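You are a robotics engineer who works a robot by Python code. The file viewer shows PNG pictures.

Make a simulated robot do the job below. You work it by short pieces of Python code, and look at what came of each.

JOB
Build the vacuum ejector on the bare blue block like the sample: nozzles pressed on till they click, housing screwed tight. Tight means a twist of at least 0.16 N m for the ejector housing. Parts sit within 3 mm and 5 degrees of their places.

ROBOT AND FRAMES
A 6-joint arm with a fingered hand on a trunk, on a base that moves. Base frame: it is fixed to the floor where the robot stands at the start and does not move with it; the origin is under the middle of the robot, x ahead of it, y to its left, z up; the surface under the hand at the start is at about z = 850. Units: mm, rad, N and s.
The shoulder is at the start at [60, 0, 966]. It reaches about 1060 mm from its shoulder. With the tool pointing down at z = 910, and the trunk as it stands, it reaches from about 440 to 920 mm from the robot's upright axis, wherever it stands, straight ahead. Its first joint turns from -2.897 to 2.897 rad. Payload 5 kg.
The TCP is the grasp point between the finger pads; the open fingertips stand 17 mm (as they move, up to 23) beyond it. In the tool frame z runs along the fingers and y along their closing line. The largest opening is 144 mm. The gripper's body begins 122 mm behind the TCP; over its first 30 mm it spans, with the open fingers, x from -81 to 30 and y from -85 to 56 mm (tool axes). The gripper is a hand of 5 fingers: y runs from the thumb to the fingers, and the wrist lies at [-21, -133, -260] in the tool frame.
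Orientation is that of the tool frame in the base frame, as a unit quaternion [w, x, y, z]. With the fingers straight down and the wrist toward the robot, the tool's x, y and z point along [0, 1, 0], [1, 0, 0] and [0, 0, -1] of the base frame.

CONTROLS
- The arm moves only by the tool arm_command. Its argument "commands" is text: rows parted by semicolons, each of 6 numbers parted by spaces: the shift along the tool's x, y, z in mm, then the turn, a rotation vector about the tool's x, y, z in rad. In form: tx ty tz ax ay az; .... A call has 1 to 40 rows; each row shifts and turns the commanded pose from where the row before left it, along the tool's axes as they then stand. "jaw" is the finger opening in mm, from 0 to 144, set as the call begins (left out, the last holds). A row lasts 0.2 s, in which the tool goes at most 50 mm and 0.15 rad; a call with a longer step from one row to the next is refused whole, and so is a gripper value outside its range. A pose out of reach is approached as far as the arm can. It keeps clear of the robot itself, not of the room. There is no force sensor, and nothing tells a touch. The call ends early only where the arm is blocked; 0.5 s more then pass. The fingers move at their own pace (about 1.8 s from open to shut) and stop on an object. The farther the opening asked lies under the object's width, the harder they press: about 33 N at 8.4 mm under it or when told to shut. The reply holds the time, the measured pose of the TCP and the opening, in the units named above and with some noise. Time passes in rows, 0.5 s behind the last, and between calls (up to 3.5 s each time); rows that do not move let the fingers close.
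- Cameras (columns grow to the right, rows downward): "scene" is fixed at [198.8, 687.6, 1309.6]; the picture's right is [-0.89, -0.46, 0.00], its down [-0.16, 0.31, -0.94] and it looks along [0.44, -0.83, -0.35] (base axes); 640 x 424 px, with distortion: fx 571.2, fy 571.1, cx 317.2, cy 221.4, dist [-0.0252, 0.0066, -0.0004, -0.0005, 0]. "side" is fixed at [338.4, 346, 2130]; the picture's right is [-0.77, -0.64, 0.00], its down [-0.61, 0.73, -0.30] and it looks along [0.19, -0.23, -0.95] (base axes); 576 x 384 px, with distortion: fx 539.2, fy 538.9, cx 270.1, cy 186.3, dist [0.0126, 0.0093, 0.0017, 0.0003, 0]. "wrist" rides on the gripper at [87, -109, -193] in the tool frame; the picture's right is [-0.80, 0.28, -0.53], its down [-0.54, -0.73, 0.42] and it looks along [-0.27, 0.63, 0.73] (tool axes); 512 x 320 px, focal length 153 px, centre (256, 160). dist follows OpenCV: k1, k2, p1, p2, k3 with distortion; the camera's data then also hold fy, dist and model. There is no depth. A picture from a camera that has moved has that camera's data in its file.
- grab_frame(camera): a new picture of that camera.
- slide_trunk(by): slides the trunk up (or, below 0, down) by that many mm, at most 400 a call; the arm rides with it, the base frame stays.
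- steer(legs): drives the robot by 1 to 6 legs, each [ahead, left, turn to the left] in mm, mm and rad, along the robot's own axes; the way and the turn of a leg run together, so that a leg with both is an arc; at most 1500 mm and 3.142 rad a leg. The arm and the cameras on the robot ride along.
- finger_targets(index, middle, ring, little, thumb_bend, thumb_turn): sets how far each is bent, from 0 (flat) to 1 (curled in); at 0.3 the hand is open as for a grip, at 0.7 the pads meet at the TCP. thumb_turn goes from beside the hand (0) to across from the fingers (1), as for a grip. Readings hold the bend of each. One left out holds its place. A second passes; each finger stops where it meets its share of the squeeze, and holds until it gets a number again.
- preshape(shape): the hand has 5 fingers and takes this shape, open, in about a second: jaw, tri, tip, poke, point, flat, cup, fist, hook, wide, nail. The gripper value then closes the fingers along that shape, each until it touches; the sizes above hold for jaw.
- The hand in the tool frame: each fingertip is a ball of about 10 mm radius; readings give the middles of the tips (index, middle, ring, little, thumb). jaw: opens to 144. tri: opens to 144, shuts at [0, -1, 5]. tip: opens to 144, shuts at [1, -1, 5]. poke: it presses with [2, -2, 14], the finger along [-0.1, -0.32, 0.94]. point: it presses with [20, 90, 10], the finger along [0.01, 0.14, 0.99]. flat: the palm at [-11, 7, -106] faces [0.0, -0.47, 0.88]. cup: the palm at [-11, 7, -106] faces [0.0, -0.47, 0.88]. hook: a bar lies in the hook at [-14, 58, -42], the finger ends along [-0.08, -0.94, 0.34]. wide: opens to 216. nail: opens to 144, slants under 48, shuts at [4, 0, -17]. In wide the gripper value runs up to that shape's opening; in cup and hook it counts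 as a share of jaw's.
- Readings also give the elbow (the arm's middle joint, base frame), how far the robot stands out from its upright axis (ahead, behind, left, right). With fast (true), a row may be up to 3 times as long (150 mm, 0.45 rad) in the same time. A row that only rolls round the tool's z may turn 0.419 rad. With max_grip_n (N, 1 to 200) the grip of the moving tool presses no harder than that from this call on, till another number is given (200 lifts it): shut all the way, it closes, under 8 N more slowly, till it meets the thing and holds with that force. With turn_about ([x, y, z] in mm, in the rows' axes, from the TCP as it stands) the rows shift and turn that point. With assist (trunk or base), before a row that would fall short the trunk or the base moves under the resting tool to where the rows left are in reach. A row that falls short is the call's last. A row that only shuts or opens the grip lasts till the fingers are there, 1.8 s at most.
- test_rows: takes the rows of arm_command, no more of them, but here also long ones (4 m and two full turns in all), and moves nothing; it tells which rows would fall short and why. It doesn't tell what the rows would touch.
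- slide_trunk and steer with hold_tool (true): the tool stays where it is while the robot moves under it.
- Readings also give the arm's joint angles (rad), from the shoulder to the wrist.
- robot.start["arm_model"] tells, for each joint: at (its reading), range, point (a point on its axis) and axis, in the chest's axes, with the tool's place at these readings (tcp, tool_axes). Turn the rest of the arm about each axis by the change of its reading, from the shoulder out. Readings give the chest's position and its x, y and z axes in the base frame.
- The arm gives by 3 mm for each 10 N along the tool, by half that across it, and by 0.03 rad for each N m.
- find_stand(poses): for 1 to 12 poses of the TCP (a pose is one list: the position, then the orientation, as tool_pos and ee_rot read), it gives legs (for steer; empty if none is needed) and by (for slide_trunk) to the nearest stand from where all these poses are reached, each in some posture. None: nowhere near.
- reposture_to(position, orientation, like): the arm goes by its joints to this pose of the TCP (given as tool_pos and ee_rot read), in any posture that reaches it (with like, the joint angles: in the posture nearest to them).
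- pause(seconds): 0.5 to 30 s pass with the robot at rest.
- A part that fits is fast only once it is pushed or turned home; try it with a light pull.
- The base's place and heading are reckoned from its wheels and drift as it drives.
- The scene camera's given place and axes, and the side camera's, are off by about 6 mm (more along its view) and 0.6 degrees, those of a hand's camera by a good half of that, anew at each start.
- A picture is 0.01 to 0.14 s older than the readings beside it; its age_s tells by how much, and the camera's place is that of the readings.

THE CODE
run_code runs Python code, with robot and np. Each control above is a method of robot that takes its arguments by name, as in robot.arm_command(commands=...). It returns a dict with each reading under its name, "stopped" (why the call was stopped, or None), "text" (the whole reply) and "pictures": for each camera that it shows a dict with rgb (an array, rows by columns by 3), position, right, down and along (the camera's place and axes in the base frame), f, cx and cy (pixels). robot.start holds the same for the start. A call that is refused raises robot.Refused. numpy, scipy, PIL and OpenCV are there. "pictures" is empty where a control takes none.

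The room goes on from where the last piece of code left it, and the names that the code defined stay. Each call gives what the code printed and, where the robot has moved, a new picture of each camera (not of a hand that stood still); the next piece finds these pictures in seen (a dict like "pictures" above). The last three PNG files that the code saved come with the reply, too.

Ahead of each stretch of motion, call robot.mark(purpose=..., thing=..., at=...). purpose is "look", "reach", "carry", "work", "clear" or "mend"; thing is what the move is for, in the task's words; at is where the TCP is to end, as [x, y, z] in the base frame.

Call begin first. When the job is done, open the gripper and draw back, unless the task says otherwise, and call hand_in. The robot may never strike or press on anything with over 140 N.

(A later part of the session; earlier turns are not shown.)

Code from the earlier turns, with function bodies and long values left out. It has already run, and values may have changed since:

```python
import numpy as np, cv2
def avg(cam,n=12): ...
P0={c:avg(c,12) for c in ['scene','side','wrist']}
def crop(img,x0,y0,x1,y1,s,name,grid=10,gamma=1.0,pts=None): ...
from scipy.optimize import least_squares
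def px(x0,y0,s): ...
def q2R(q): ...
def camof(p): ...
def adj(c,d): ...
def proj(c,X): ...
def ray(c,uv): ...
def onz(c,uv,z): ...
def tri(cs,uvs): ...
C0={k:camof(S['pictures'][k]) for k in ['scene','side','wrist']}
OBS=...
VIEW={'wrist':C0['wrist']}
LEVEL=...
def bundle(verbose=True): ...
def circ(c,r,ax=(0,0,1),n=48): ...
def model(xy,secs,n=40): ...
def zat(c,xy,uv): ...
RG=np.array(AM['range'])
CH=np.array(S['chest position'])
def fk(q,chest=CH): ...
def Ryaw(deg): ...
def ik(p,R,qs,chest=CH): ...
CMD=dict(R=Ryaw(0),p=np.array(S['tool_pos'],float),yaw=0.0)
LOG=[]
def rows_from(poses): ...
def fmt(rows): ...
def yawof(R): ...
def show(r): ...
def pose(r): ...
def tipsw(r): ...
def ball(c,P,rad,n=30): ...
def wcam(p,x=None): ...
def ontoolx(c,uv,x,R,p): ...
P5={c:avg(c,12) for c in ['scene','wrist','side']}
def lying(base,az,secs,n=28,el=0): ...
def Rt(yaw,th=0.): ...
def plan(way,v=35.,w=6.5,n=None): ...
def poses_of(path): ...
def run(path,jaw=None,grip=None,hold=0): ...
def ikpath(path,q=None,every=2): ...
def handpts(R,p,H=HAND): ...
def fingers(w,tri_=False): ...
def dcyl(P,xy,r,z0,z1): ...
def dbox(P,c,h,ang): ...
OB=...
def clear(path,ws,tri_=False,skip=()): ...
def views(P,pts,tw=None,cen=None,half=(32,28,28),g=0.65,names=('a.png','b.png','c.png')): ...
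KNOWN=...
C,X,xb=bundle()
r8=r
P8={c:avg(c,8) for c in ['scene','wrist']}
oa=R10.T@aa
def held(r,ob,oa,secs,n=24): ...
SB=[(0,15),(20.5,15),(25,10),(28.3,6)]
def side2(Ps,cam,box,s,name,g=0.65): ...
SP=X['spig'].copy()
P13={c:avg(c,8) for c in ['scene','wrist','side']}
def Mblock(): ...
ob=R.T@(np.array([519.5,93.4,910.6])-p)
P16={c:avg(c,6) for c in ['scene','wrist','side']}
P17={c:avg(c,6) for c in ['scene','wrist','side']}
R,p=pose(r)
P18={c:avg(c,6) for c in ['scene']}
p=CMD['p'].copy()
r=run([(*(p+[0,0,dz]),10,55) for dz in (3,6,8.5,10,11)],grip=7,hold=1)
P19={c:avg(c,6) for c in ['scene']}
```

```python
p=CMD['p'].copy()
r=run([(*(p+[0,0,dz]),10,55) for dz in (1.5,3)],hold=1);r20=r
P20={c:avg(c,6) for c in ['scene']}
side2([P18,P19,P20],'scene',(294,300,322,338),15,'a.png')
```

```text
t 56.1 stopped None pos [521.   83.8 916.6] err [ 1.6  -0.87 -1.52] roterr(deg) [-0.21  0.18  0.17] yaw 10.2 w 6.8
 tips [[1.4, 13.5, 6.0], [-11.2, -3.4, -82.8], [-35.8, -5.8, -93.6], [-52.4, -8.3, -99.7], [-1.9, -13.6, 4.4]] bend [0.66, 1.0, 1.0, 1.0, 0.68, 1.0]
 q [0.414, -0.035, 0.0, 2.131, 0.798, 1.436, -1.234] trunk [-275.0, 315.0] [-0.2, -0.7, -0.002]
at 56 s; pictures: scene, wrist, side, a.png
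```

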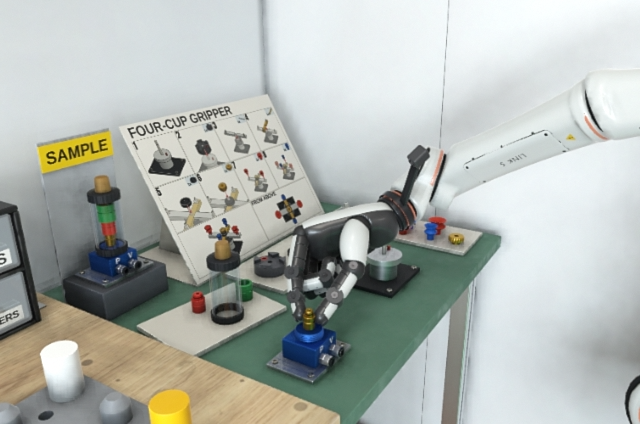

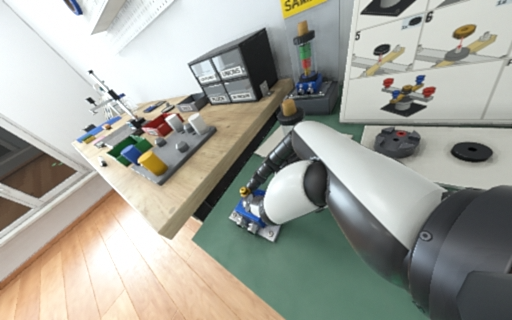

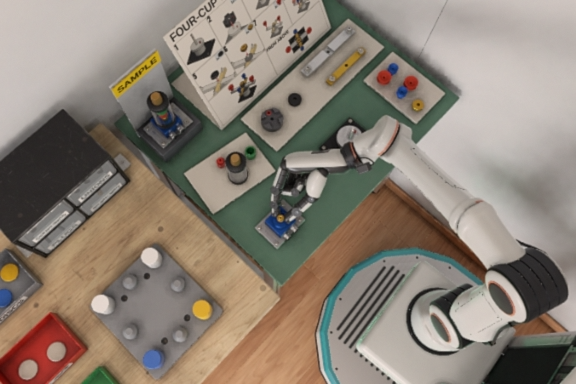

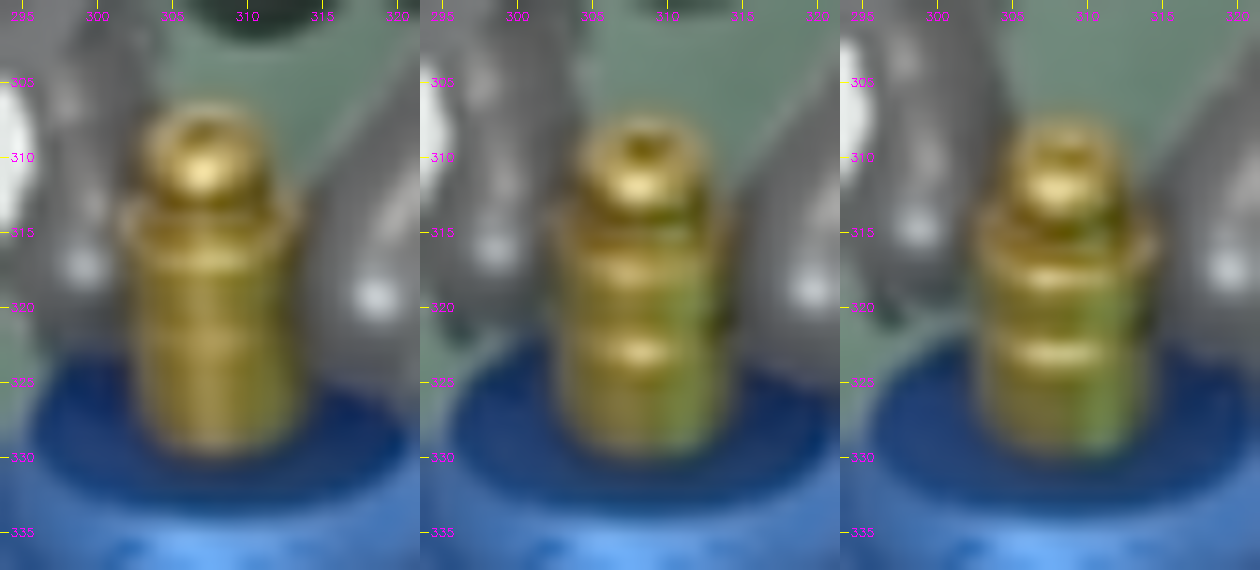

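```python
OB['stack']=lambda P:dcyl(P,SP,7.5,897,926)
zt=857.7
o=np.array([0.5,-0.3,5.]);yr=92
hov=np.r_[X['red'][:2],915]-Ryaw(yr)@o;print(hov)
p=CMD['p']
path=plan([(p[0]+1,p[1]-6,p[2]+35,12,50),(575,80,1010,40,25),(680,74,1035,78,3),(hov[0]-3,hov[1],1000,yr-1,0),(*(hov+[-1,1.5,-1]),yr,0)],v=36,w=6.5);print(len(path));print(path.round(0))
clear(path,36,skip=('block',))
clear([(*(np.r_[X['red'][:2],zt+15.5]-Ryaw(yr)@o),yr,0)],36)
print(robot.test_rows(commands=fmt(rows_from(poses_of(path))))['text'])
```

```text
[726.57  69.74 920.  ]
20
[[ 519.   83.  928.   10.   54.]
 [ 520.   79.  953.   12.   50.]
 [ 524.   79.  969.   15.   45.]
 [ 531.   79.  981.   20.   41.]
 [ 541.   79.  991.   25.   36.]
 [ 553.   80.  999.   30.   32.]
 [ 565.   80. 1005.   36.   28.]
 [ 577.   80. 1011.   41.   24.]
 [ 589.   80. 1016.   46.   21.]
 [ 603.   79. 1021.   51.   17.]
 [ 618.   78. 1026.   57.   13.]
 [ 634.   77. 1030.   63.   10.]
 [ 651.   76. 1033.   68.    7.]
 [ 668.   75. 1035.   74.    4.]
 [ 688.   73. 1033.   80.    2.]
 [ 714.   71. 1017.   88.    1.]
 [ 724.   70.  993.   91.    0.]
 [ 725.   70.  961.   92.    0.]
 [ 726.   71.  930.   92.    0.]
 [ 726.   71.  919.   92.    0.]]
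{'housing': (22.4, 17, (4, 28, 5)), 'red': (20.6, 19, (0, -28, 4)), 'green': (42.1, 19, (0, -28, 4)), 'ped': (35.4, 19, (-64, 20, -116)), 'stack': (9.5, 0, (4, 28, 5))}
{'housing': (20.8, 0, (0, -41, -95)), 'red': (7.7, 0, (0, -28, 4)), 'green': (27.9, 0, (0, -39, -22)), 'table': (12.2, 0, (4, 28, 5)), 'tray': (5.7, 0, (4, 28, 5)), 'ped': (34.3, 0, (-64, 20, -116))}
would fall short: row 16 (row 16: the arm is stretched; short by 31.0 mm and 0.14 rad; another posture of the arm reaches the last pose; with assist the robot looks for a place from which the rows are in reach)
fingertips at the last pose, as now bent (base frame): [[725.0, 84.0, 913.0], [738.0, 68.0, 1002.0], [762.0, 66.0, 1012.0], [780.0, 64.0, 1019.0], [729.0, 56.0, 915.0]]
at 56 s; pictures: scene, wrist, side
```

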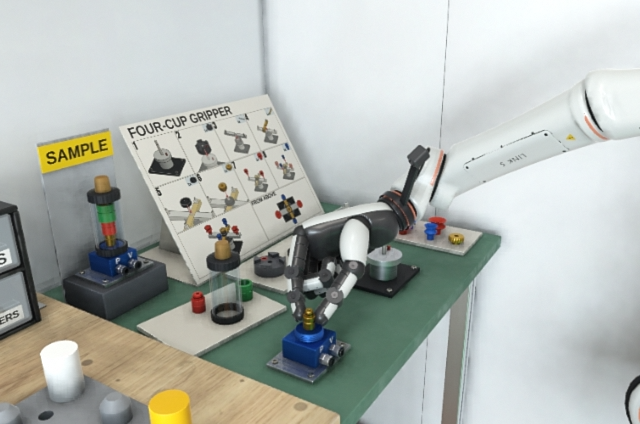

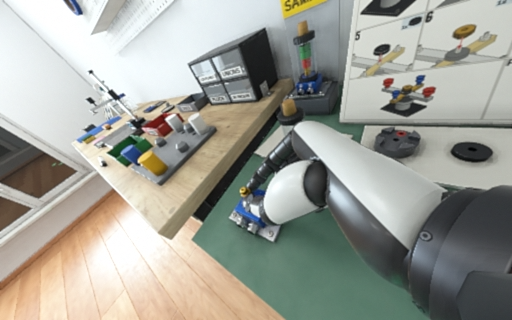

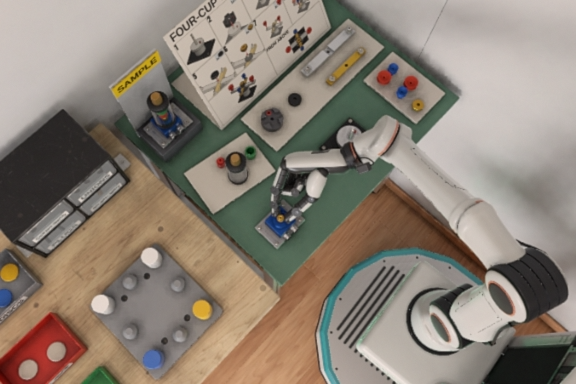

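```python
for dz in (0,20,40):
    ch=CH+[0,0,dz];q=np.array(LOG[-1]['joint angles']);print(dz)
    for p_,yw,th in [((520,83,1038),10,55),((620,78,1030),57,13),((688,73,1020),80,2),((714,71,1012),88,0),((726,70,990),92,0),((726,70,878),92,0),((519,93,935),10,0),((684,5,878),0,0),((519,93,985),110,0),((519,93,985),-80,0)]:
        q,c=ik(np.array(p_,float),Rt(yw,th),q,ch);print(p_,yw,th,q,round(c,1),np.all((q>=RG[:,0]-1e-3)&(q<=RG[:,1]+1e-3)))
```

```text
0
(520, 83, 1038) 10 55 [ 0.41 -0.06 -0.    2.1   0.78  1.46 -1.19] 0.0 True
(620, 78, 1030) 57 13 [ 0.14  0.32 -0.    1.38  0.19  1.65 -1.66] 0.0 True
(688, 73, 1020) 80 2 [ 0.1   0.58  0.    0.99  0.04  1.89 -2.09] 0.0 True
(714, 71, 1012) 88 0 [ 0.09  0.74  0.    0.75 -0.04  2.05 -2.26] 0.0 True
(726, 70, 990) 92 0 [ 0.09  0.84  0.    0.64 -0.09  2.13 -2.35] 0.0 True
(726, 70, 878) 92 0 [ 0.09  0.82 -0.    0.95  0.08  1.79 -2.35] 0.0 True
(519, 93, 935) 10 0 [-0.15 -0.28  0.    2.24 -0.13  0.61 -0.2 ] 0.0 True
(684, 5, 878) 0 0 [ 0.03  0.21 -0.    1.87 -0.08  0.48 -0.19] 0.0 True
(519, 93, 985) 110 0 [ 0.05  0.22 -0.    1.58 -0.05  1.97 -2.67] 0.0 True
(519, 93, 985) -80 0 [-0.49  0.07 -0.    1.77 -1.2   1.87 -4.9 ] 0.0 False
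20
(520, 83, 1038) 10 55 [ 0.41 -0.04 -0.    2.13  0.8   1.44 -1.23] 0.0 True
(620, 78, 1030) 57 13 [ 0.14  0.32 -0.    1.42  0.21  1.6  -1.67] 0.0 True
(688, 73, 1020) 80 2 [ 0.1   0.58  0.    1.04  0.07  1.83 -2.1 ] 0.0 True
(714, 71, 1012) 88 0 [ 0.09  0.73  0.    0.83 -0.01  1.98 -2.26] 0.0 True
(726, 70, 990) 92 0 [ 0.09  0.82 -0.    0.72 -0.05  2.05 -2.34] 0.0 True
(726, 70, 878) 92 0 [ 0.09  0.83  0.    0.98  0.11  1.75 -2.35] 0.0 True
(519, 93, 935) 10 0 [-0.15 -0.26  0.    2.28 -0.11  0.55 -0.19] 0.0 True
(684, 5, 878) 0 0 [ 0.03  0.24  0.    1.89 -0.06  0.43 -0.18] 0.0 True
(519, 93, 985) 110 0 [ 0.05  0.23 -0.    1.62 -0.03  1.91 -2.67] 0.0 True
(519, 93, 985) -80 0 [-0.49  0.08 -0.    1.8  -1.18  1.81 -4.84] 0.0 False
40
(520, 83, 1038) 10 55 [ 0.41 -0.01 -0.    2.16  0.83  1.42 -1.28] 0.0 True
(620, 78, 1030) 57 13 [ 0.14  0.32  0.    1.46  0.24  1.56 -1.69] 0.0 True
(688, 73, 1020) 80 2 [ 0.1   0.58  0.    1.1   0.1   1.77 -2.1 ] 0.0 True
(714, 71, 1012) 88 0 [ 0.09  0.72 -0.    0.89  0.02  1.92 -2.26] 0.0 True
(726, 70, 990) 92 0 [ 0.09  0.81  0.    0.79 -0.01  1.99 -2.34] 0.0 True
(726, 70, 878) 92 0 [ 0.09  0.84 -0.    1.01  0.13  1.71 -2.36] 0.0 True
(519, 93, 935) 10 0 [-0.15 -0.23  0.    2.31 -0.09  0.49 -0.18] 0.0 True
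(684, 5, 878) 0 0 [ 0.03  0.26 -0.    1.91 -0.04  0.38 -0.17] 0.0 True
(519, 93, 985) 110 0 [ 0.05  0.25 -0.    1.65 -0.    1.86 -2.67] 0.0 True
(519, 93, 985) -80 0 [-0.49  0.1  -0.    1.84 -1.16  1.76 -4.79] 0.0 False
at 56 s; pictures: none, as the robot has not moved
```

```python
robot.mark(purpose='clear',thing='brass nozzle',at=(CMD['p']+[0,0,100]).tolist())
r=run([(*(CMD['p']+[0,0,-1]),10,55)],jaw=36,grip=20,hold=2)
r=robot.slide_trunk(by=100);CMD['p']=CMD['p']+[0,0,100];show(r)
path=plan([(600,78,1030,48,22),(680,74,1030,78,3),(hov[0]-3,hov[1],1000,yr-1,0),(*(hov+[-1,1.5,-1]),yr,0)],v=36,w=7);print(len(path))
clear(path,36)
t=robot.test_rows(commands=fmt(rows_from(poses_of(path))))['text'];print(t)
if t.startswith('every') and abs(r['tool_pos'][2]-CMD['p'][2])<5:
    robot.mark(purpose='reach',thing='red nozzle',at=[726.5,69.7,878])
    r=run(path,hold=1);r21=r
    P21={c:avg(c,8) for c in ['scene','wrist','side']}
    SR=[(0,20),(24,20),(28,14),(31.4,9)]
    Mr=model(X['red'],[(zt+z,d) for z,d in SR],24)
    tw=tipsw(r);print(tw[[0,4]])
    views({k:P21[k] for k in ['scene','wrist']},Mr,tw[[0,4]],X['red']+[0,0,5],half=(40,30,30))
    crop(P21['scene']['rgb'],285,295,335,345,18,'c.png',gamma=0.7,pts=proj(C['scene'],model(SP,[(897.5+z,d) for z,d in SB],24)))
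```

```text
t 57.2 stopped None pos [520.3  83.2 918.2] err [ 0.9  -1.47  1.08] roterr(deg) [-0.06  0.12 -0.06] yaw 9.9 w 31.3
 tips [[0.2, 25.4, 4.6], [-11.8, -5.6, -78.6], [-36.4, -8.3, -88.3], [-53.3, -10.4, -97.1], [-1.6, -26.3, 3.8]] bend [0.61, 0.99, 1.0, 1.0, 0.61, 1.0]
 q [0.415, -0.035, 0.0, 2.131, 0.798, 1.44, -1.234] trunk [-275.0, 315.0] [-0.2, -0.7, -0.002]
t 59.0 stopped None pos [ 521.    83.1 1015.5] err [ 1.6  -1.57 -1.62] roterr(deg) [-0.24  0.07  0.02] yaw 10.0 w 38.8
 tips [[-0.2, 28.4, 6.1], [-12.2, -4.5, -67.2], [-35.2, -9.8, -79.0], [-52.4, -12.1, -88.4], [-0.8, -28.6, 3.0]] bend [0.59, 0.93, 0.95, 0.96, 0.59, 1.0]
 q [0.414, -0.035, 0.0, 2.129, 0.798, 1.438, -1.232] trunk [-375.0, 215.0] [-0.2, -0.7, -0.002]
19
{'housing': (22.4, 16, (4, 28, 5)), 'red': (20.6, 18, (0, -28, 4)), 'green': (42.1, 18, (0, -28, 4)), 'ped': (35.4, 18, (-64, 20, -116))}
every row is in reach
fingertips at the last pose, as now bent (base frame): [[725.0, 99.0, 913.0], [738.0, 65.0, 986.0], [761.0, 61.0, 998.0], [778.0, 60.0, 1007.0], [728.0, 41.0, 915.0]]
t 63.3 stopped None pos [725.4  70.1 919.7] err [-0.17 -1.14  0.7 ] roterr(deg) [-0.    0.11 -0.05] yaw 91.9 w 38.8
 tips [[-0.2, 28.4, 6.1], [-12.2, -4.5, -67.2], [-35.2, -9.8, -79.0], [-52.4, -12.1, -88.4], [-0.8, -28.6, 3.0]] bend [0.59, 0.93, 0.95, 0.96, 0.59, 1.0]
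 q [0.091, 0.792, 0.0, 0.887, 0.031, 1.895, -2.344] trunk [-375.0, 215.0] [-0.2, -0.7, -0.002]
[[724.62  98.49 913.6 ]
 [727.17  41.54 916.7 ]]
scene crop 158 250 12
wrist crop 214 167 16
at 63 s; pictures: scene, wrist, side, a.png, b.png, c.png
```

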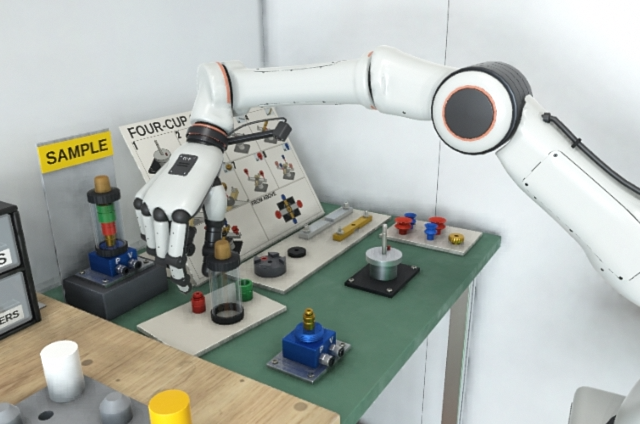

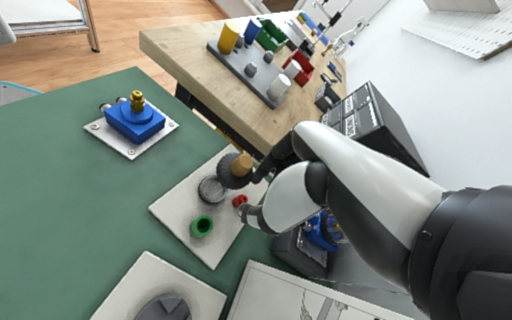

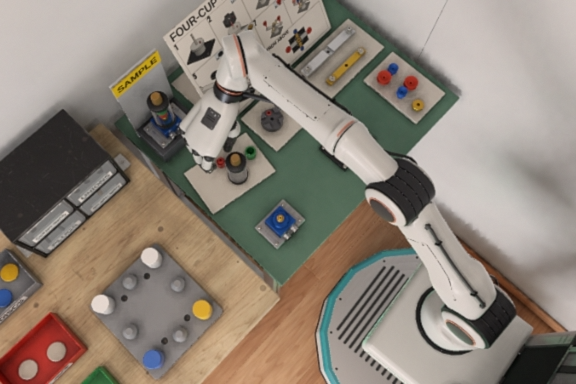

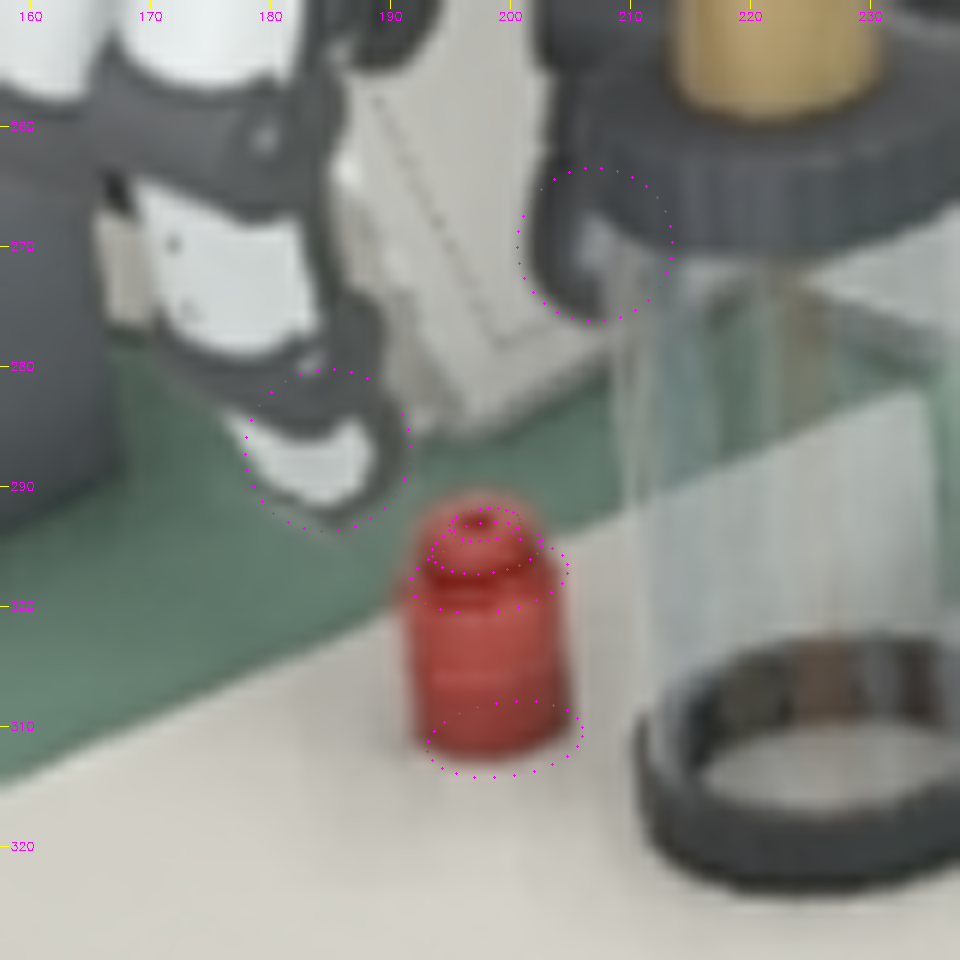

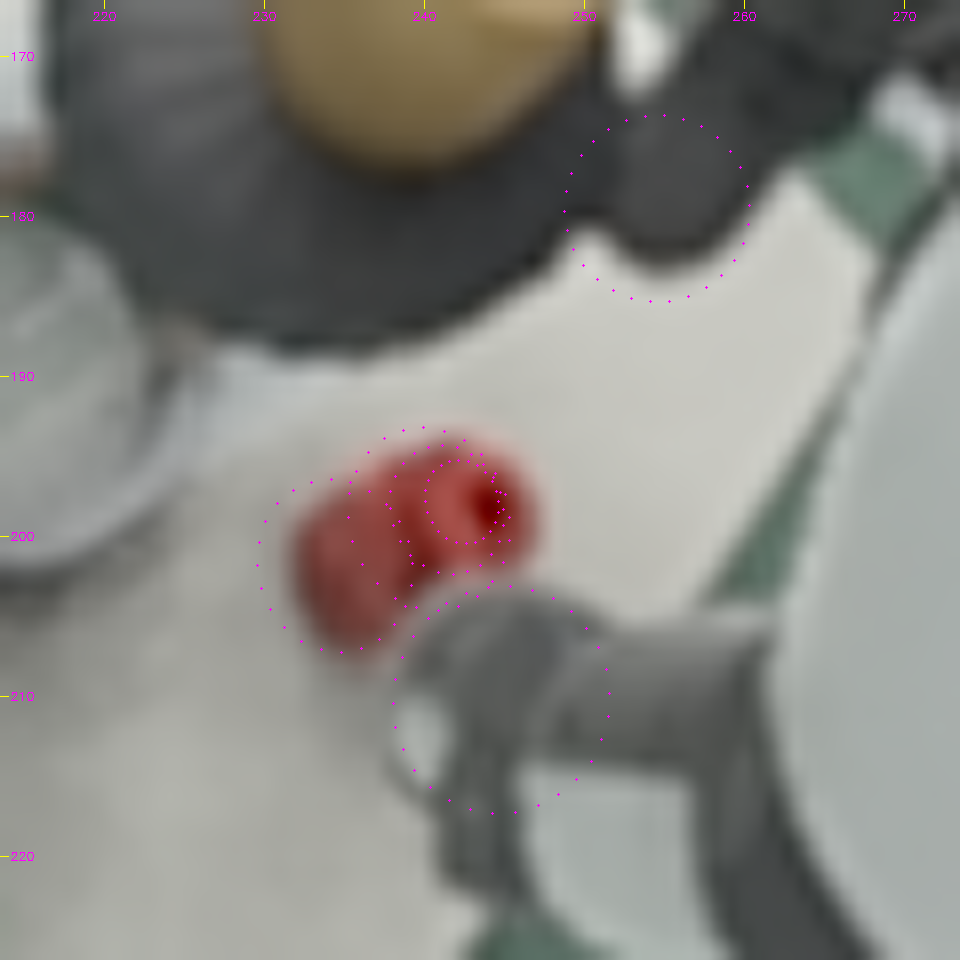

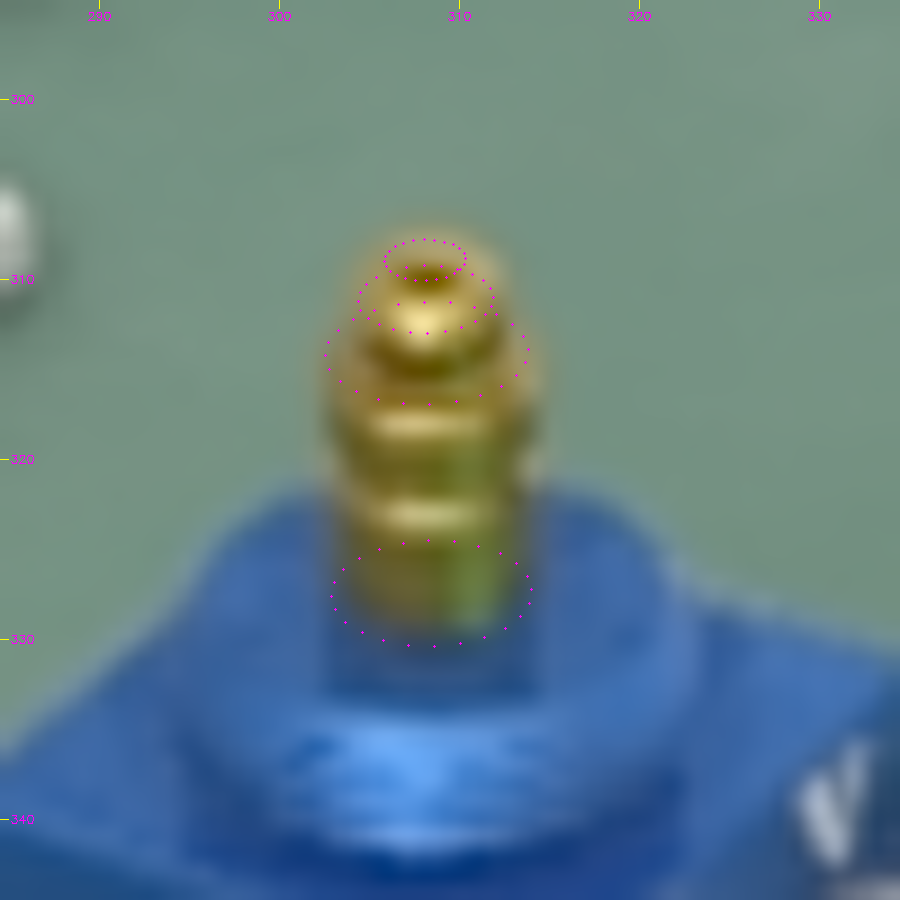

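```python
P21={c:avg(c,16) for c in ['scene','wrist','side']}
cw=wcam(P21['wrist'])
Mb=np.concatenate([model(SP,[(897.5+z,d) for z,d in SB],24),model(SP,[(897.5,37)])])
crop(P21['side']['rgb'],265,202,297,234,30,'a.png',gamma=0.8,grid=5,pts=proj(C['side'],Mb))
crop(P21['wrist']['rgb'],115,82,160,127,22,'b.png',gamma=0.8,grid=5,pts=proj(cw,Mb))
crop(P21['wrist']['rgb'],75,80,255,280,5,'c.png',gamma=0.8,pts=proj(cw,np.array(list(X.values()))))
```

```text
at 63 s; pictures: a.png, b.png, c.png
```

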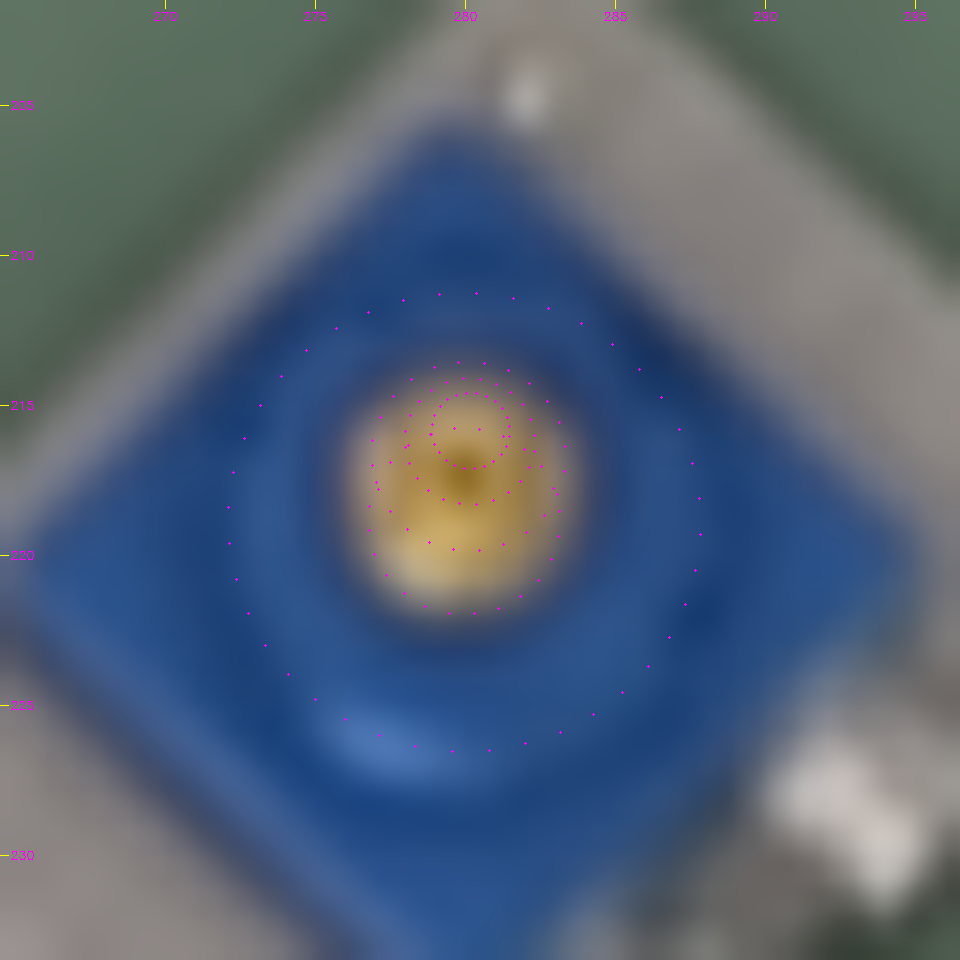

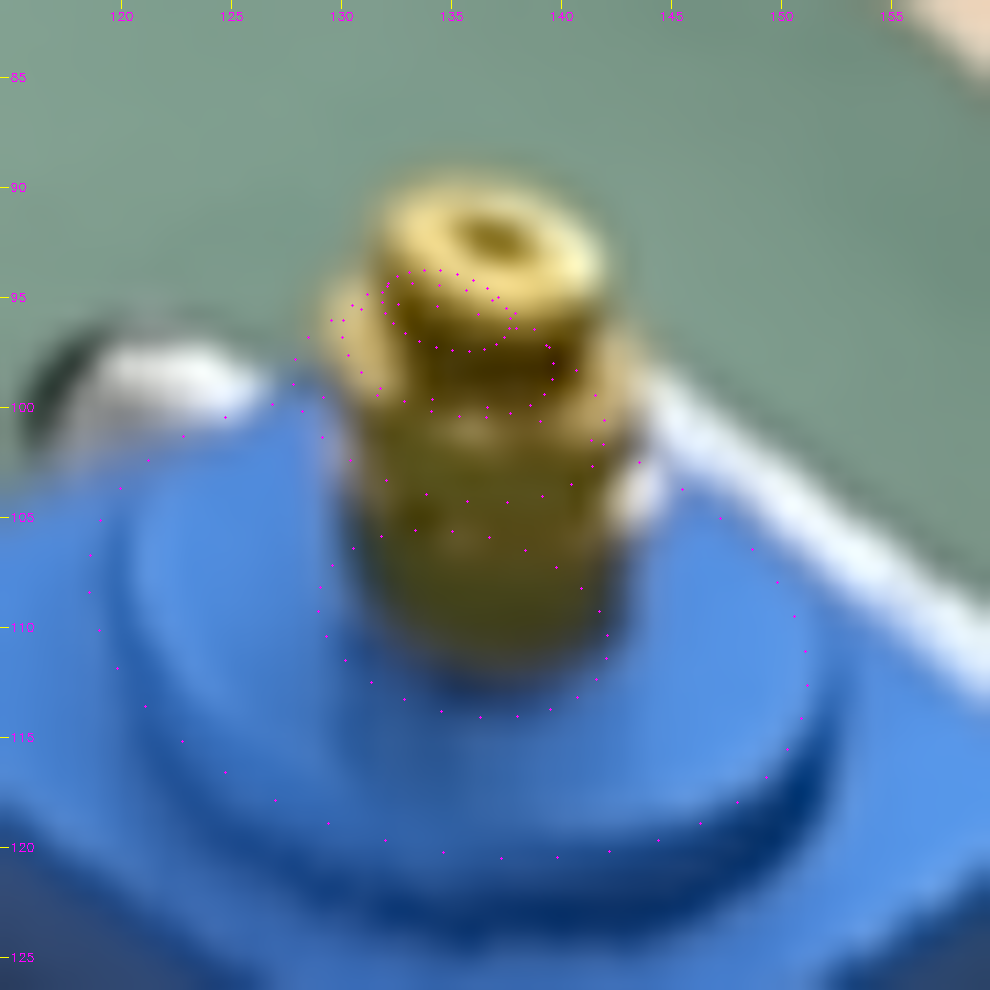

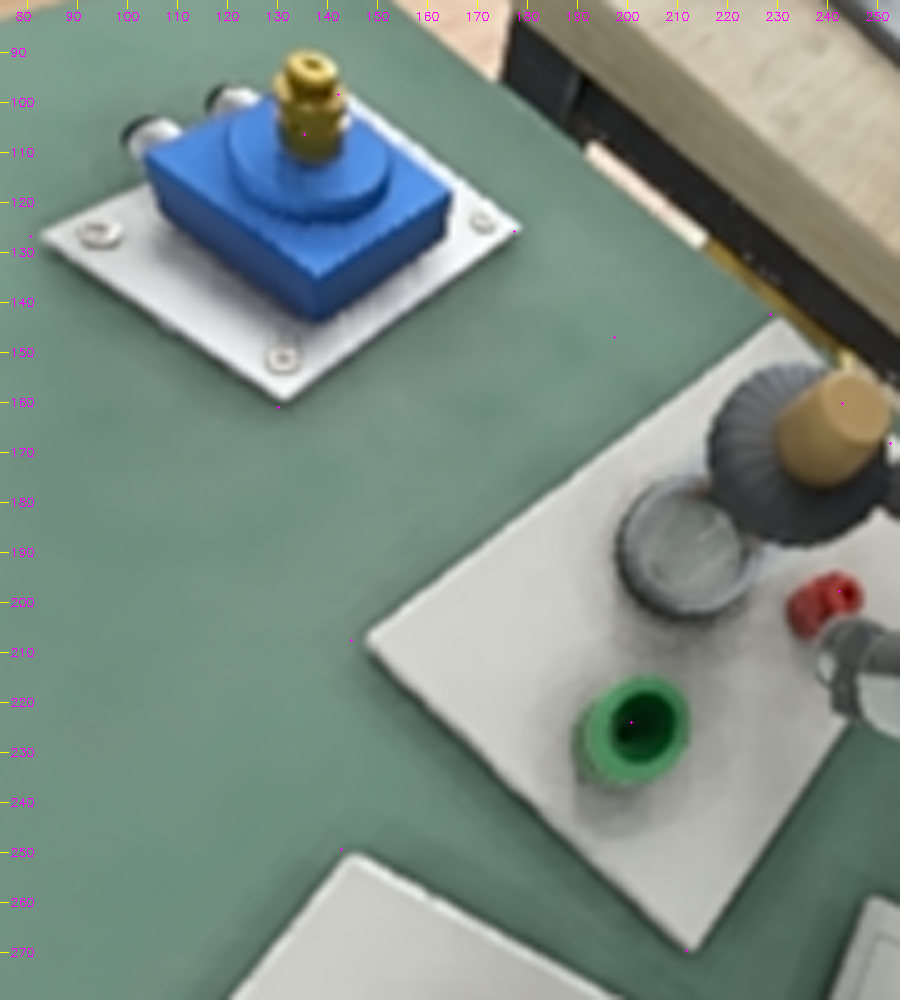

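```python
VIEW['w21']=camof(P21['wrist'])
a=px(75,80,5)
for k,uv in {'pl--':a(38,234),'pl+-':a(285,401),'pl++':a(523,228),'tr--':a(365,637),'tr+-':a(693,953),'tr-+':a(781,316),'t2b':a(353,850),'green':a(643,725),'sil':a(858,408)}.items(): OBS[k]['w21']=uv
OBS['red']['w21']=px(214,167,16)(490,506)
OBS['btop']=dict(scene=px(285,295,18)(429,278),side=px(265,202,30)(463,473),w21=px(115,82,22)(494,238))
def bundle(verbose=True):
    names=list(OBS);views=list(VIEW)
    def cams(x):
        C={'scene':adj(C0['scene'],x[0:6]),'side':adj(C0['side'],x[6:12])}
        for i,v in enumerate(views):
            C[v]=adj(wadj(VIEW[v],x),x[24+6*i:30+6*i])
        return C
    n0=24+6*len(views)
    x0=np.zeros(n0);C=cams(x0)
    X0=[tri([C[c] for c in OBS[k]],list(OBS[k].values())) for k in names]
    x0=np.concatenate([x0,np.ravel(X0)])
    sg=np.array([4,4,7,.007,.007,.007]*2+[2.5,2.5,4,.004,.004,.004]+[.003,.5,.5,.002,1,1]+[.6,.6,.6,.002,.002,.002]*len(views))
    def f(x):
        C=cams(x);X=dict(zip(names,x[n0:].reshape(-1,3)))
        r=[x[:n0]/sg]
        for k in names:
            for c,uv in OBS[k].items(): r.append((proj(C[c],X[k])-uv)/0.3)
        for c,P,uv,s in KNOWN: r.append((proj(C[c],P)-uv)/(s*1.5))
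        for g in LEVEL:
            z=np.array([X[k][2] for k in g]);r.append((z-z.mean())/0.3)
        return np.concatenate(r)
    s=least_squares(f,x0,loss='soft_l1',f_scale=2,x_scale='jac')
    x=s.x;C=cams(x);X=dict(zip(names,x[n0:].reshape(-1,3)))
    if verbose:
        print('cost',s.cost);print((x[:n0].reshape(-1,6)*[1,1,1,57.3,57.3,57.3]));print(x[18:22]*[100,1,1,100])
        for i,k in enumerate(names):
            if k in('pl++','pl--','pl+-','spig','tr++','tr--','red','green','sil','btop','knot'): print(k,X[k],[(proj(C[c],X[k])-uv).round(1).tolist() for c,uv in OBS[k].items()])
        print([(c,(proj(C[c],P)-uv).round(1).tolist()) for c,P,uv,s_ in KNOWN])
    return C,X,x
def wadj(c,x):
    c=adj(c,x[12:18]);c['fx']*=1+x[18];c['fy']*=1+x[18];c['cx']+=x[19];c['cy']+=x[20];c['dist']=np.array([x[21],0,0,0,0]);return c
def wcam(p): return wadj(camof(p),xb)
C,X,xb=bundle()
```

```text
cost 72.3765169632183
[[ 8.03  2.5   9.95 -0.51 -0.17  0.63]
 [-1.82  0.31  0.48 -0.06  0.05  0.33]
 [ 3.78 -3.68 -7.68 -0.42  0.06 -0.22]
 [ 0.   -0.2  -0.04 -0.01 -0.    0.  ]
 [ 0.11  0.04  0.05 -0.03  0.05  0.01]
 [ 0.31 -0.38  0.03  0.04 -0.04 -0.01]
 [ 0.7  -0.32 -0.83  0.03  0.05  0.07]
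 [ 0.05  0.08  0.01 -0.01 -0.   -0.03]
 [ 0.18  0.29 -0.05 -0.04  0.03 -0.01]
 [-2.37  0.1   0.58 -0.06 -0.08 -0.09]]
[ 0.26 -0.2  -0.04 -0.01]
pl++ [560.15 140.04 856.01] [[-0.3, -0.2], [0.4, 0.2], [-0.2, 0.0], [0.0, 0.0], [0.2, 0.1], [-0.2, 0.1], [-0.1, 0.1]]
pl-- [477.78  46.98 856.1 ] [[-0.2, -0.3], [-0.1, -0.1], [0.2, -0.2], [-0.3, 0.0], [0.2, -0.0], [0.2, -0.1]]
pl+- [552.4   40.58 856.36] [[0.1, 0.2], [-0.3, -0.3], [-0.2, 0.1], [0.3, 0.4]]
spig [519.28  93.34 904.62] [[0.0, 0.2], [0.1, 0.3], [0.1, 0.2], [0.3, 0.0]]
tr++ [783.56 147.92 857.28] [[-0.2, -0.2], [0.0, -0.1], [-0.3, 0.3], [-0.0, 0.1]]
tr-- [611.36  -4.31 857.49] [[0.4, 0.0], [-0.3, 0.1], [-0.2, -0.6], [0.1, -0.2], [-0.1, -0.3], [-0.5, 0.3]]
red [726.69  69.32 888.48] [[0.1, 0.0], [0.0, -0.0], [0.1, -0.0]]
green [685.89   3.47 887.06] [[-0.6, -0.1], [0.2, 0.2], [0.2, 0.4], [-0.1, -0.1]]
sil [675.43  64.76 981.57] [[-0.2, 0.0], [0.0, 0.2], [0.5, 0.1], [0.2, -0.3], [-0.4, -0.2]]
knot [720.54 289.17 899.9 ] [[0.0, -0.0], [0.0, 0.1], [0.1, 0.0], [-0.0, -0.1]]
btop [517.01  96.38 926.47] [[0.1, -0.1], [0.2, 0.1], [0.2, 0.1]]
[('scene', [0.9, 0.5]), ('scene', [1.0, 1.2]), ('scene', [-0.0, 0.1]), ('scene', [-0.1, -0.3]), ('scene', [0.1, -0.2]), ('w1', [-0.6, 0.4]), ('w1', [-0.6, 0.7]), ('w1', [-0.7, 0.1]), ('side', [0.1, 0.3]), ('scene', [0.6, -0.0]), ('scene', [0.4, -0.3]), ('w7', [0.4, -0.7]), ('w7', [0.6, 1.2])]
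at 63 s; pictures: none, as the robot has not moved
```

```python
SP=X['spig'].copy();zt=857.4
def tool_at(P,r,uv,zt_):
    c=wcam(P['wrist']);R,p=pose(r);d=R.T@ray(c,uv);o=R.T@(c['t']-p);return o+d*(zt_-o[2])/d[2]
a=px(214,167,16)
print('index',tool_at(P21,r21,a(662,192),5.5),'thumb',tool_at(P21,r21,a(503,690),4))
R,p=pose(r21)
rw=onz(wcam(P21['wrist']),a(490,506),888.5);print(rw,R.T@(rw-p))
a=px(214,162,16);print('r8 index',tool_at(P8,r8,a(630,345),5.5),'thumb',tool_at(P8,r8,a(515,700),4))
# true tool pose from the fitted view
cT=C['w21'];cR=wcam(P21['wrist']);Rd=cT['R']@cR['R'].T;pt=cT['t']+Rd@(p-cR['t']);print('true tcp',pt,'reported',p)
tw=tipsw(r21)+(pt-p)
views({k:P21[k] for k in ['scene','side']},None,tw[[0,4]],X['red']+[0,0,15],half=(34,30,24))
```

```text
index [ 0.65 29.91  5.5 ] thumb [ -0.63 -27.41   4.  ]
[729.03  70.97 888.5 ] [-3.72  0.74 31.19]
r8 index [ 0.22 18.19  5.5 ] thumb [ -0.32 -22.43   4.  ]
true tcp [723.68  69.34 917.76] reported [725.4  70.1 919.7]
scene crop 163 251 14
side crop 196 134 20
at 63 s; pictures: a.png, c.png
```

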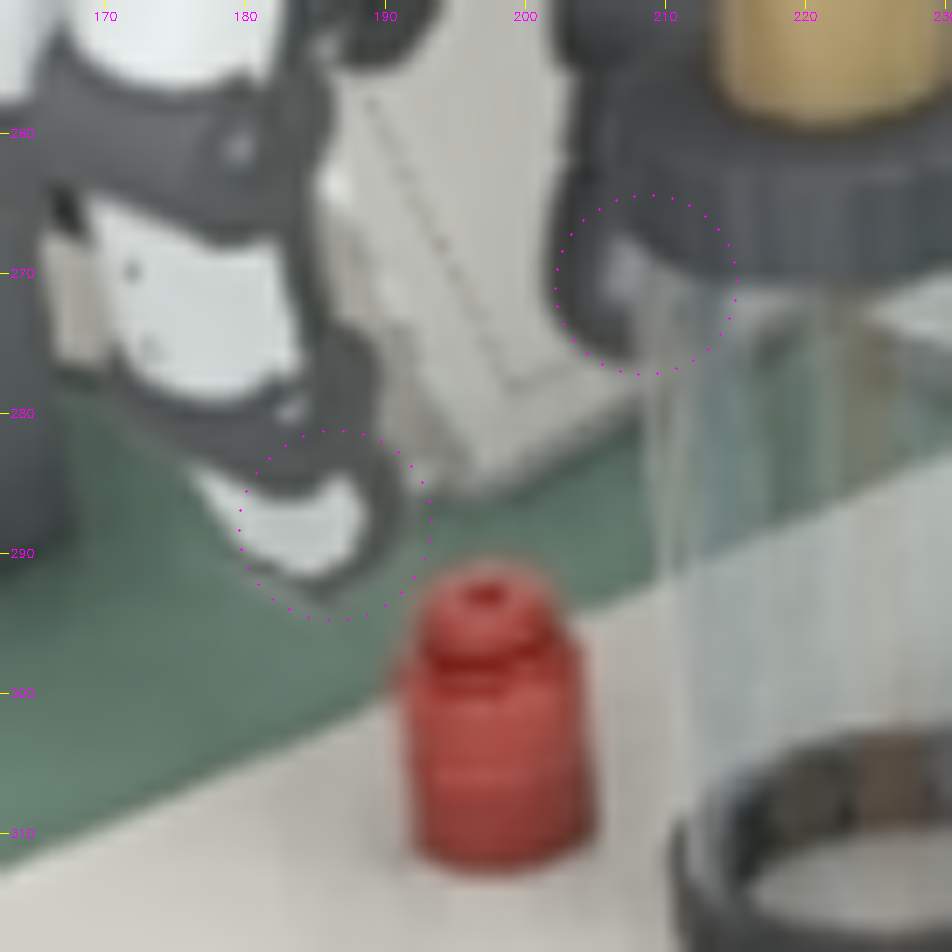

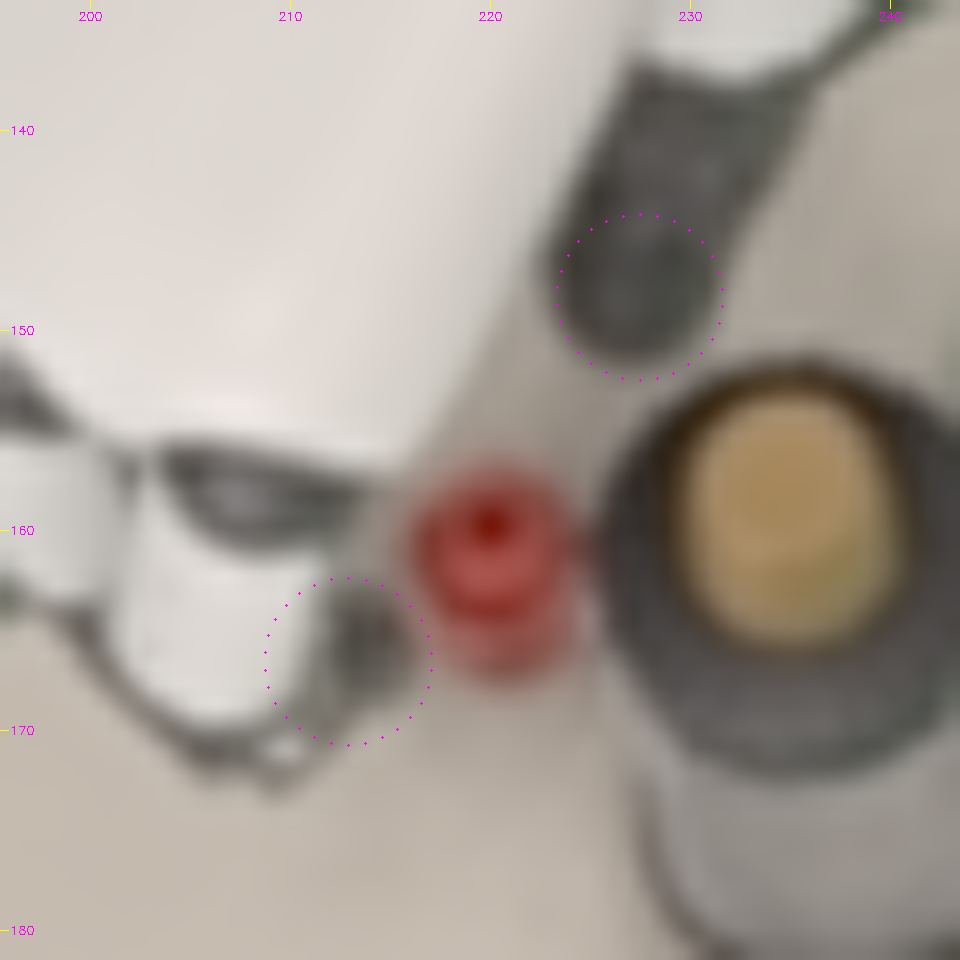

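```python
def shift(A,B,box):
    x0,y0,x1,y1=box
    a=cv2.GaussianBlur(A.mean(2).astype(np.float32),(0,0),0.7);b=cv2.GaussianBlur(B.mean(2).astype(np.float32),(0,0),0.7)
    from scipy.ndimage import map_coordinates
    yy,xx=np.mgrid[y0:y1,x0:x1];t=a[y0:y1,x0:x1];t=(t-t.mean())/t.std()
    def f(d):
        s=map_coordinates(b,[yy+d[1],xx+d[0]],order=3);return ((s-s.mean())/s.std()-t).ravel()
    s=least_squares(f,[0.,0.],diff_step=None,loss='soft_l1',f_scale=0.2);return s.x.round(2),round(float(np.std(s.fun)),2)
for nm,P in (('P5',P5),('P13',P13),('P21',P21)):
    print(nm)
    for k,box in dict(trayR=(276,298,292,314),trayL=(132,320,150,334),ring=(208,308,248,328),plate=(262,356,282,372),hub=(252,250,290,280),nut=(445,228,467,247),ytop=(145,385,195,415)).items(): print('  scene',k,shift(P0['scene']['rgb'],P[k2]['rgb'] if (k2:='scene') else 0,box))
    for k,box in dict(trayR=(268,163,281,177),trayB=(206,206,220,219),trayL=(178,168,190,180),green=(244,142,259,162),plate=(250,222,264,234),hub=(258,105,286,133),yellow=(188,296,215,322)).items(): print('  side',k,shift(P0['side']['rgb'],P['side']['rgb'],box))
```

```text
P5
  scene trayR (array([-0.11, -0.09]), 0.14)
  scene trayL (array([-0.02, -0.  ]), 0.02)
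  scene ring (array([ 0.03, -0.01]), 0.03)
  scene plate (array([-0.03,  0.01]), 0.03)
  scene hub (array([-0.33,  0.28]), 1.36)
  scene nut (array([ 0.03, -0.02]), 0.07)
  scene ytop (array([ 0.01, -0.02]), 0.05)
  side trayR (array([-2.26, -2.59]), 0.64)
  side trayB (array([0.  , 0.02]), 0.02)
  side trayL (array([0.01, 0.01]), 0.02)
  side green (array([0., 0.]), 0.03)
  side plate (array([0.  , 0.05]), 0.03)
  side hub (array([0.01, 0.03]), 0.02)
  side yellow (array([-0.01, -0.  ]), 0.02)
P13
  scene trayR (array([-0.97,  0.01]), 0.36)
  scene trayL (array([-0.79, -0.64]), 0.07)
  scene ring (array([-0.8 , -0.44]), 0.07)
  scene plate (array([-0.01,  0.04]), 0.05)
  scene hub (array([-0.09,  0.03]), 0.6)
  scene nut (array([-0.05,  0.01]), 0.07)
  scene ytop (array([-0.01,  0.01]), 0.06)
  side trayR (array([-1.33, -0.66]), 0.79)
  side trayB (array([-0.62, -0.71]), 0.06)
  side trayL (array([-0.44, -0.95]), 0.03)
  side green (array([-0.15, -0.47]), 0.08)
  side plate (array([-0.01, -0.01]), 0.02)
  side hub (array([0.06, 0.07]), 0.04)
  side yellow (array([ 0.02, -0.  ]), 0.02)
P21
  scene trayR (array([-0.18,  0.06]), 0.09)
  scene trayL (array([-0.83, -0.63]), 0.07)
  scene ring (array([-0.91, -0.44]), 0.08)
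  scene plate (array([-0.01,  0.03]), 0.09)
  scene hub (array([-0.09, -0.07]), 0.1)
  scene nut (array([0.02, 0.03]), 0.1)
  scene ytop (array([-0.03, -0.09]), 0.13)
  side trayR (array([-0.37, -0.4 ]), 0.04)
  side trayB (array([-0.58, -0.66]), 0.06)
  side trayL (array([-0.46, -0.94]), 0.03)
  side green (array([-0.22, -0.57]), 0.09)
  side plate (array([0.01, 0.03]), 0.02)
  side hub (array([-0.24,  0.06]), 0.4)
  side yellow (array([0.03, 0.  ]), 0.02)
at 63 s; pictures: none, as the robot has not moved
```

```python
sh_={'red':((-0.8,-0.1),(-0.35,-0.7)),'green':((-0.45,-0.1),(-0.22,-0.57)),'sil':((-0.85,-0.3),(-0.4,-0.62)),'tr--':((-0.18,0.06),(-0.37,-0.4)),'tr-+':(None,(-0.58,-0.66)),'tr+-':(None,(-0.1,-0.55))}
for k,(ds_,dd) in sh_.items():
    o={'w21':OBS[k].pop('w21'),'side':OBS[k]['side']+dd}
    if ds_ is not None: o['scene']=OBS[k]['scene']+ds_
    OBS[k+'2']=o
LEVEL[1]+=['tr--2','tr-+2','tr+-2']
C,X,xb=bundle()
for k in ['red2','green2','sil2']: print(k,X[k],X[k]-X[k[:-1]],[(proj(C[c],X[k])-uv).round(1).tolist() for c,uv in OBS[k].items()])
R,p=pose(r21)
rw=onz(wcam(P21['wrist']),OBS['red2']['w21'],X['red2'][2]);print(rw,R.T@(rw-p),R.T@(X['red2']-p))
a=px(214,167,16)
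print('index',tool_at(P21,r21,a(662,192),5.5),'thumb',tool_at(P21,r21,a(503,690),4))
```

```text
cost 64.46971597744775
[[ 8.98  2.78  9.42 -0.48 -0.22  0.64]
 [-2.01  1.86  0.17 -0.01  0.06  0.28]
 [ 3.65 -3.54 -8.57 -0.31  0.09 -0.21]
 [ 0.   -0.14 -0.3   0.01 -0.   -0.  ]
 [ 0.07  0.06  0.21 -0.02  0.07 -0.04]
 [ 0.12 -0.34  0.04  0.06 -0.04 -0.04]
 [ 0.84 -0.61 -0.67  0.02  0.06  0.07]
 [ 0.05  0.08  0.04 -0.01 -0.   -0.04]
 [ 0.1   0.22 -0.04 -0.03  0.02 -0.  ]
 [-1.24  0.37  0.22 -0.08 -0.08  0.  ]]
[ 0.19 -0.14 -0.3   0.01]
pl++ [559.78 140.19 856.14] [[-0.4, -0.1], [0.3, 0.2], [-0.2, 0.0], [0.0, -0.1], [0.2, 0.1], [-0.2, 0.1], [-0.4, 0.0]]
pl-- [477.38  47.01 856.21] [[-0.1, -0.2], [-0.1, -0.1], [0.2, -0.2], [-0.3, 0.0], [0.2, -0.1], [0.2, -0.1]]
pl+- [552.19  40.57 856.39] [[0.1, 0.1], [-0.2, -0.3], [-0.2, 0.1], [0.1, 0.3]]
spig [518.79  93.42 904.85] [[0.1, 0.2], [0.1, 0.3], [0.1, 0.3], [0.3, -0.0]]
tr++ [783.13 148.21 857.49] [[-0.1, -0.1], [-0.0, -0.1], [-0.2, 0.4], [-0.0, 0.1]]
tr-- [611.01  -4.64 857.52] [[0.5, 0.0], [-0.2, -0.1], [-0.0, -0.5], [0.2, -0.1], [-0.2, -0.1]]
red [726.04  69.93 889.15] [[0.0, 0.0], [-0.0, -0.0]]
green [684.99   3.93 887.68] [[-0.5, -0.1], [0.3, 0.3], [0.1, 0.4]]
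sil [674.31  65.5  982.38] [[-0.0, -0.1], [0.1, 0.4], [0.2, 0.1], [0.0, -0.1]]
knot [719.81 289.56 900.31] [[0.0, -0.0], [-0.0, 0.1], [0.0, 0.0], [-0.0, -0.1]]
btop [516.66  96.69 926.71] [[0.0, -0.1], [0.1, 0.1], [0.0, 0.0]]
[('scene', [0.6, 0.6]), ('scene', [0.8, 1.4]), ('scene', [-0.2, 0.2]), ('scene', [-0.1, -0.2]), ('scene', [0.0, -0.1]), ('w1', [-0.4, 0.3]), ('w1', [-0.5, 0.6]), ('w1', [-0.6, -0.2]), ('side', [0.1, 0.0]), ('scene', [0.4, 0.0]), ('scene', [0.2, -0.2]), ('w7', [0.4, -0.7]), ('w7', [0.6, 1.1])]
red2 [728.02  69.16 888.44] [ 1.98 -0.77 -0.72] [[0.2, 0.0], [-0.1, 0.1], [0.2, 0.0]]
green2 [686.74   2.89 886.94] [ 1.75 -1.05 -0.74] [[-0.2, 0.1], [0.3, 0.3], [-0.5, -0.1]]
sil2 [676.76  64.53 982.09] [ 2.46 -0.97 -0.29] [[-0.1, 0.1], [-0.0, 0.1], [-0.1, -0.1]]
[729.02  70.65 888.44] [-3.7   0.42 31.25] [-2.65 -1.03 31.26]
index [ 0.67 29.67  5.5 ] thumb [ -0.6 -27.8   4. ]
at 63 s; pictures: none, as the robot has not moved
```

```python
p=CMD['p'].copy()
r=run(plan([(p[0]+2.8,p[1]-1.0,p[2]-22,yr,0),(p[0]+3.1,p[1]-1.1,p[2]-42.5,yr,0)],n=6),hold=1);r22=r
P22={c:avg(c,8) for c in ['scene','wrist','side']}
Mr=model(X['red2'],[(zt+z,d) for z,d in SR],24)
tw=tipsw(r);print(tw[[0,4]],X['red2'])
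views(P22,Mr,tw[[0,4]],X['red2']+[0,0,-12],half=(30,26,22))
```

```text
t 64.8 stopped None pos [729.4  69.9 875.5] err [ 0.73 -0.24 -1.  ] roterr(deg) [ 0.11  0.12 -0.05] yaw 91.9 w 39.0
 tips [[-0.2, 28.4, 6.1], [-12.2, -4.5, -67.2], [-35.2, -9.8, -79.0], [-52.4, -12.1, -88.4], [-0.8, -28.6, 3.0]] bend [0.59, 0.93, 0.95, 0.96, 0.59, 1.0]
 q [0.093, 0.824, 0.0, 0.939, 0.08, 1.803, -2.351] trunk [-375.0, 215.0] [-0.2, -0.7, -0.002]
[[728.62  98.3  869.46]
 [731.17  41.35 872.44]] [728.02  69.16 888.44]
scene crop 168 270 16
wrist crop 225 165 18
side crop 198 140 21
at 65 s; pictures: scene, wrist, side, a.png, b.png, c.png
```

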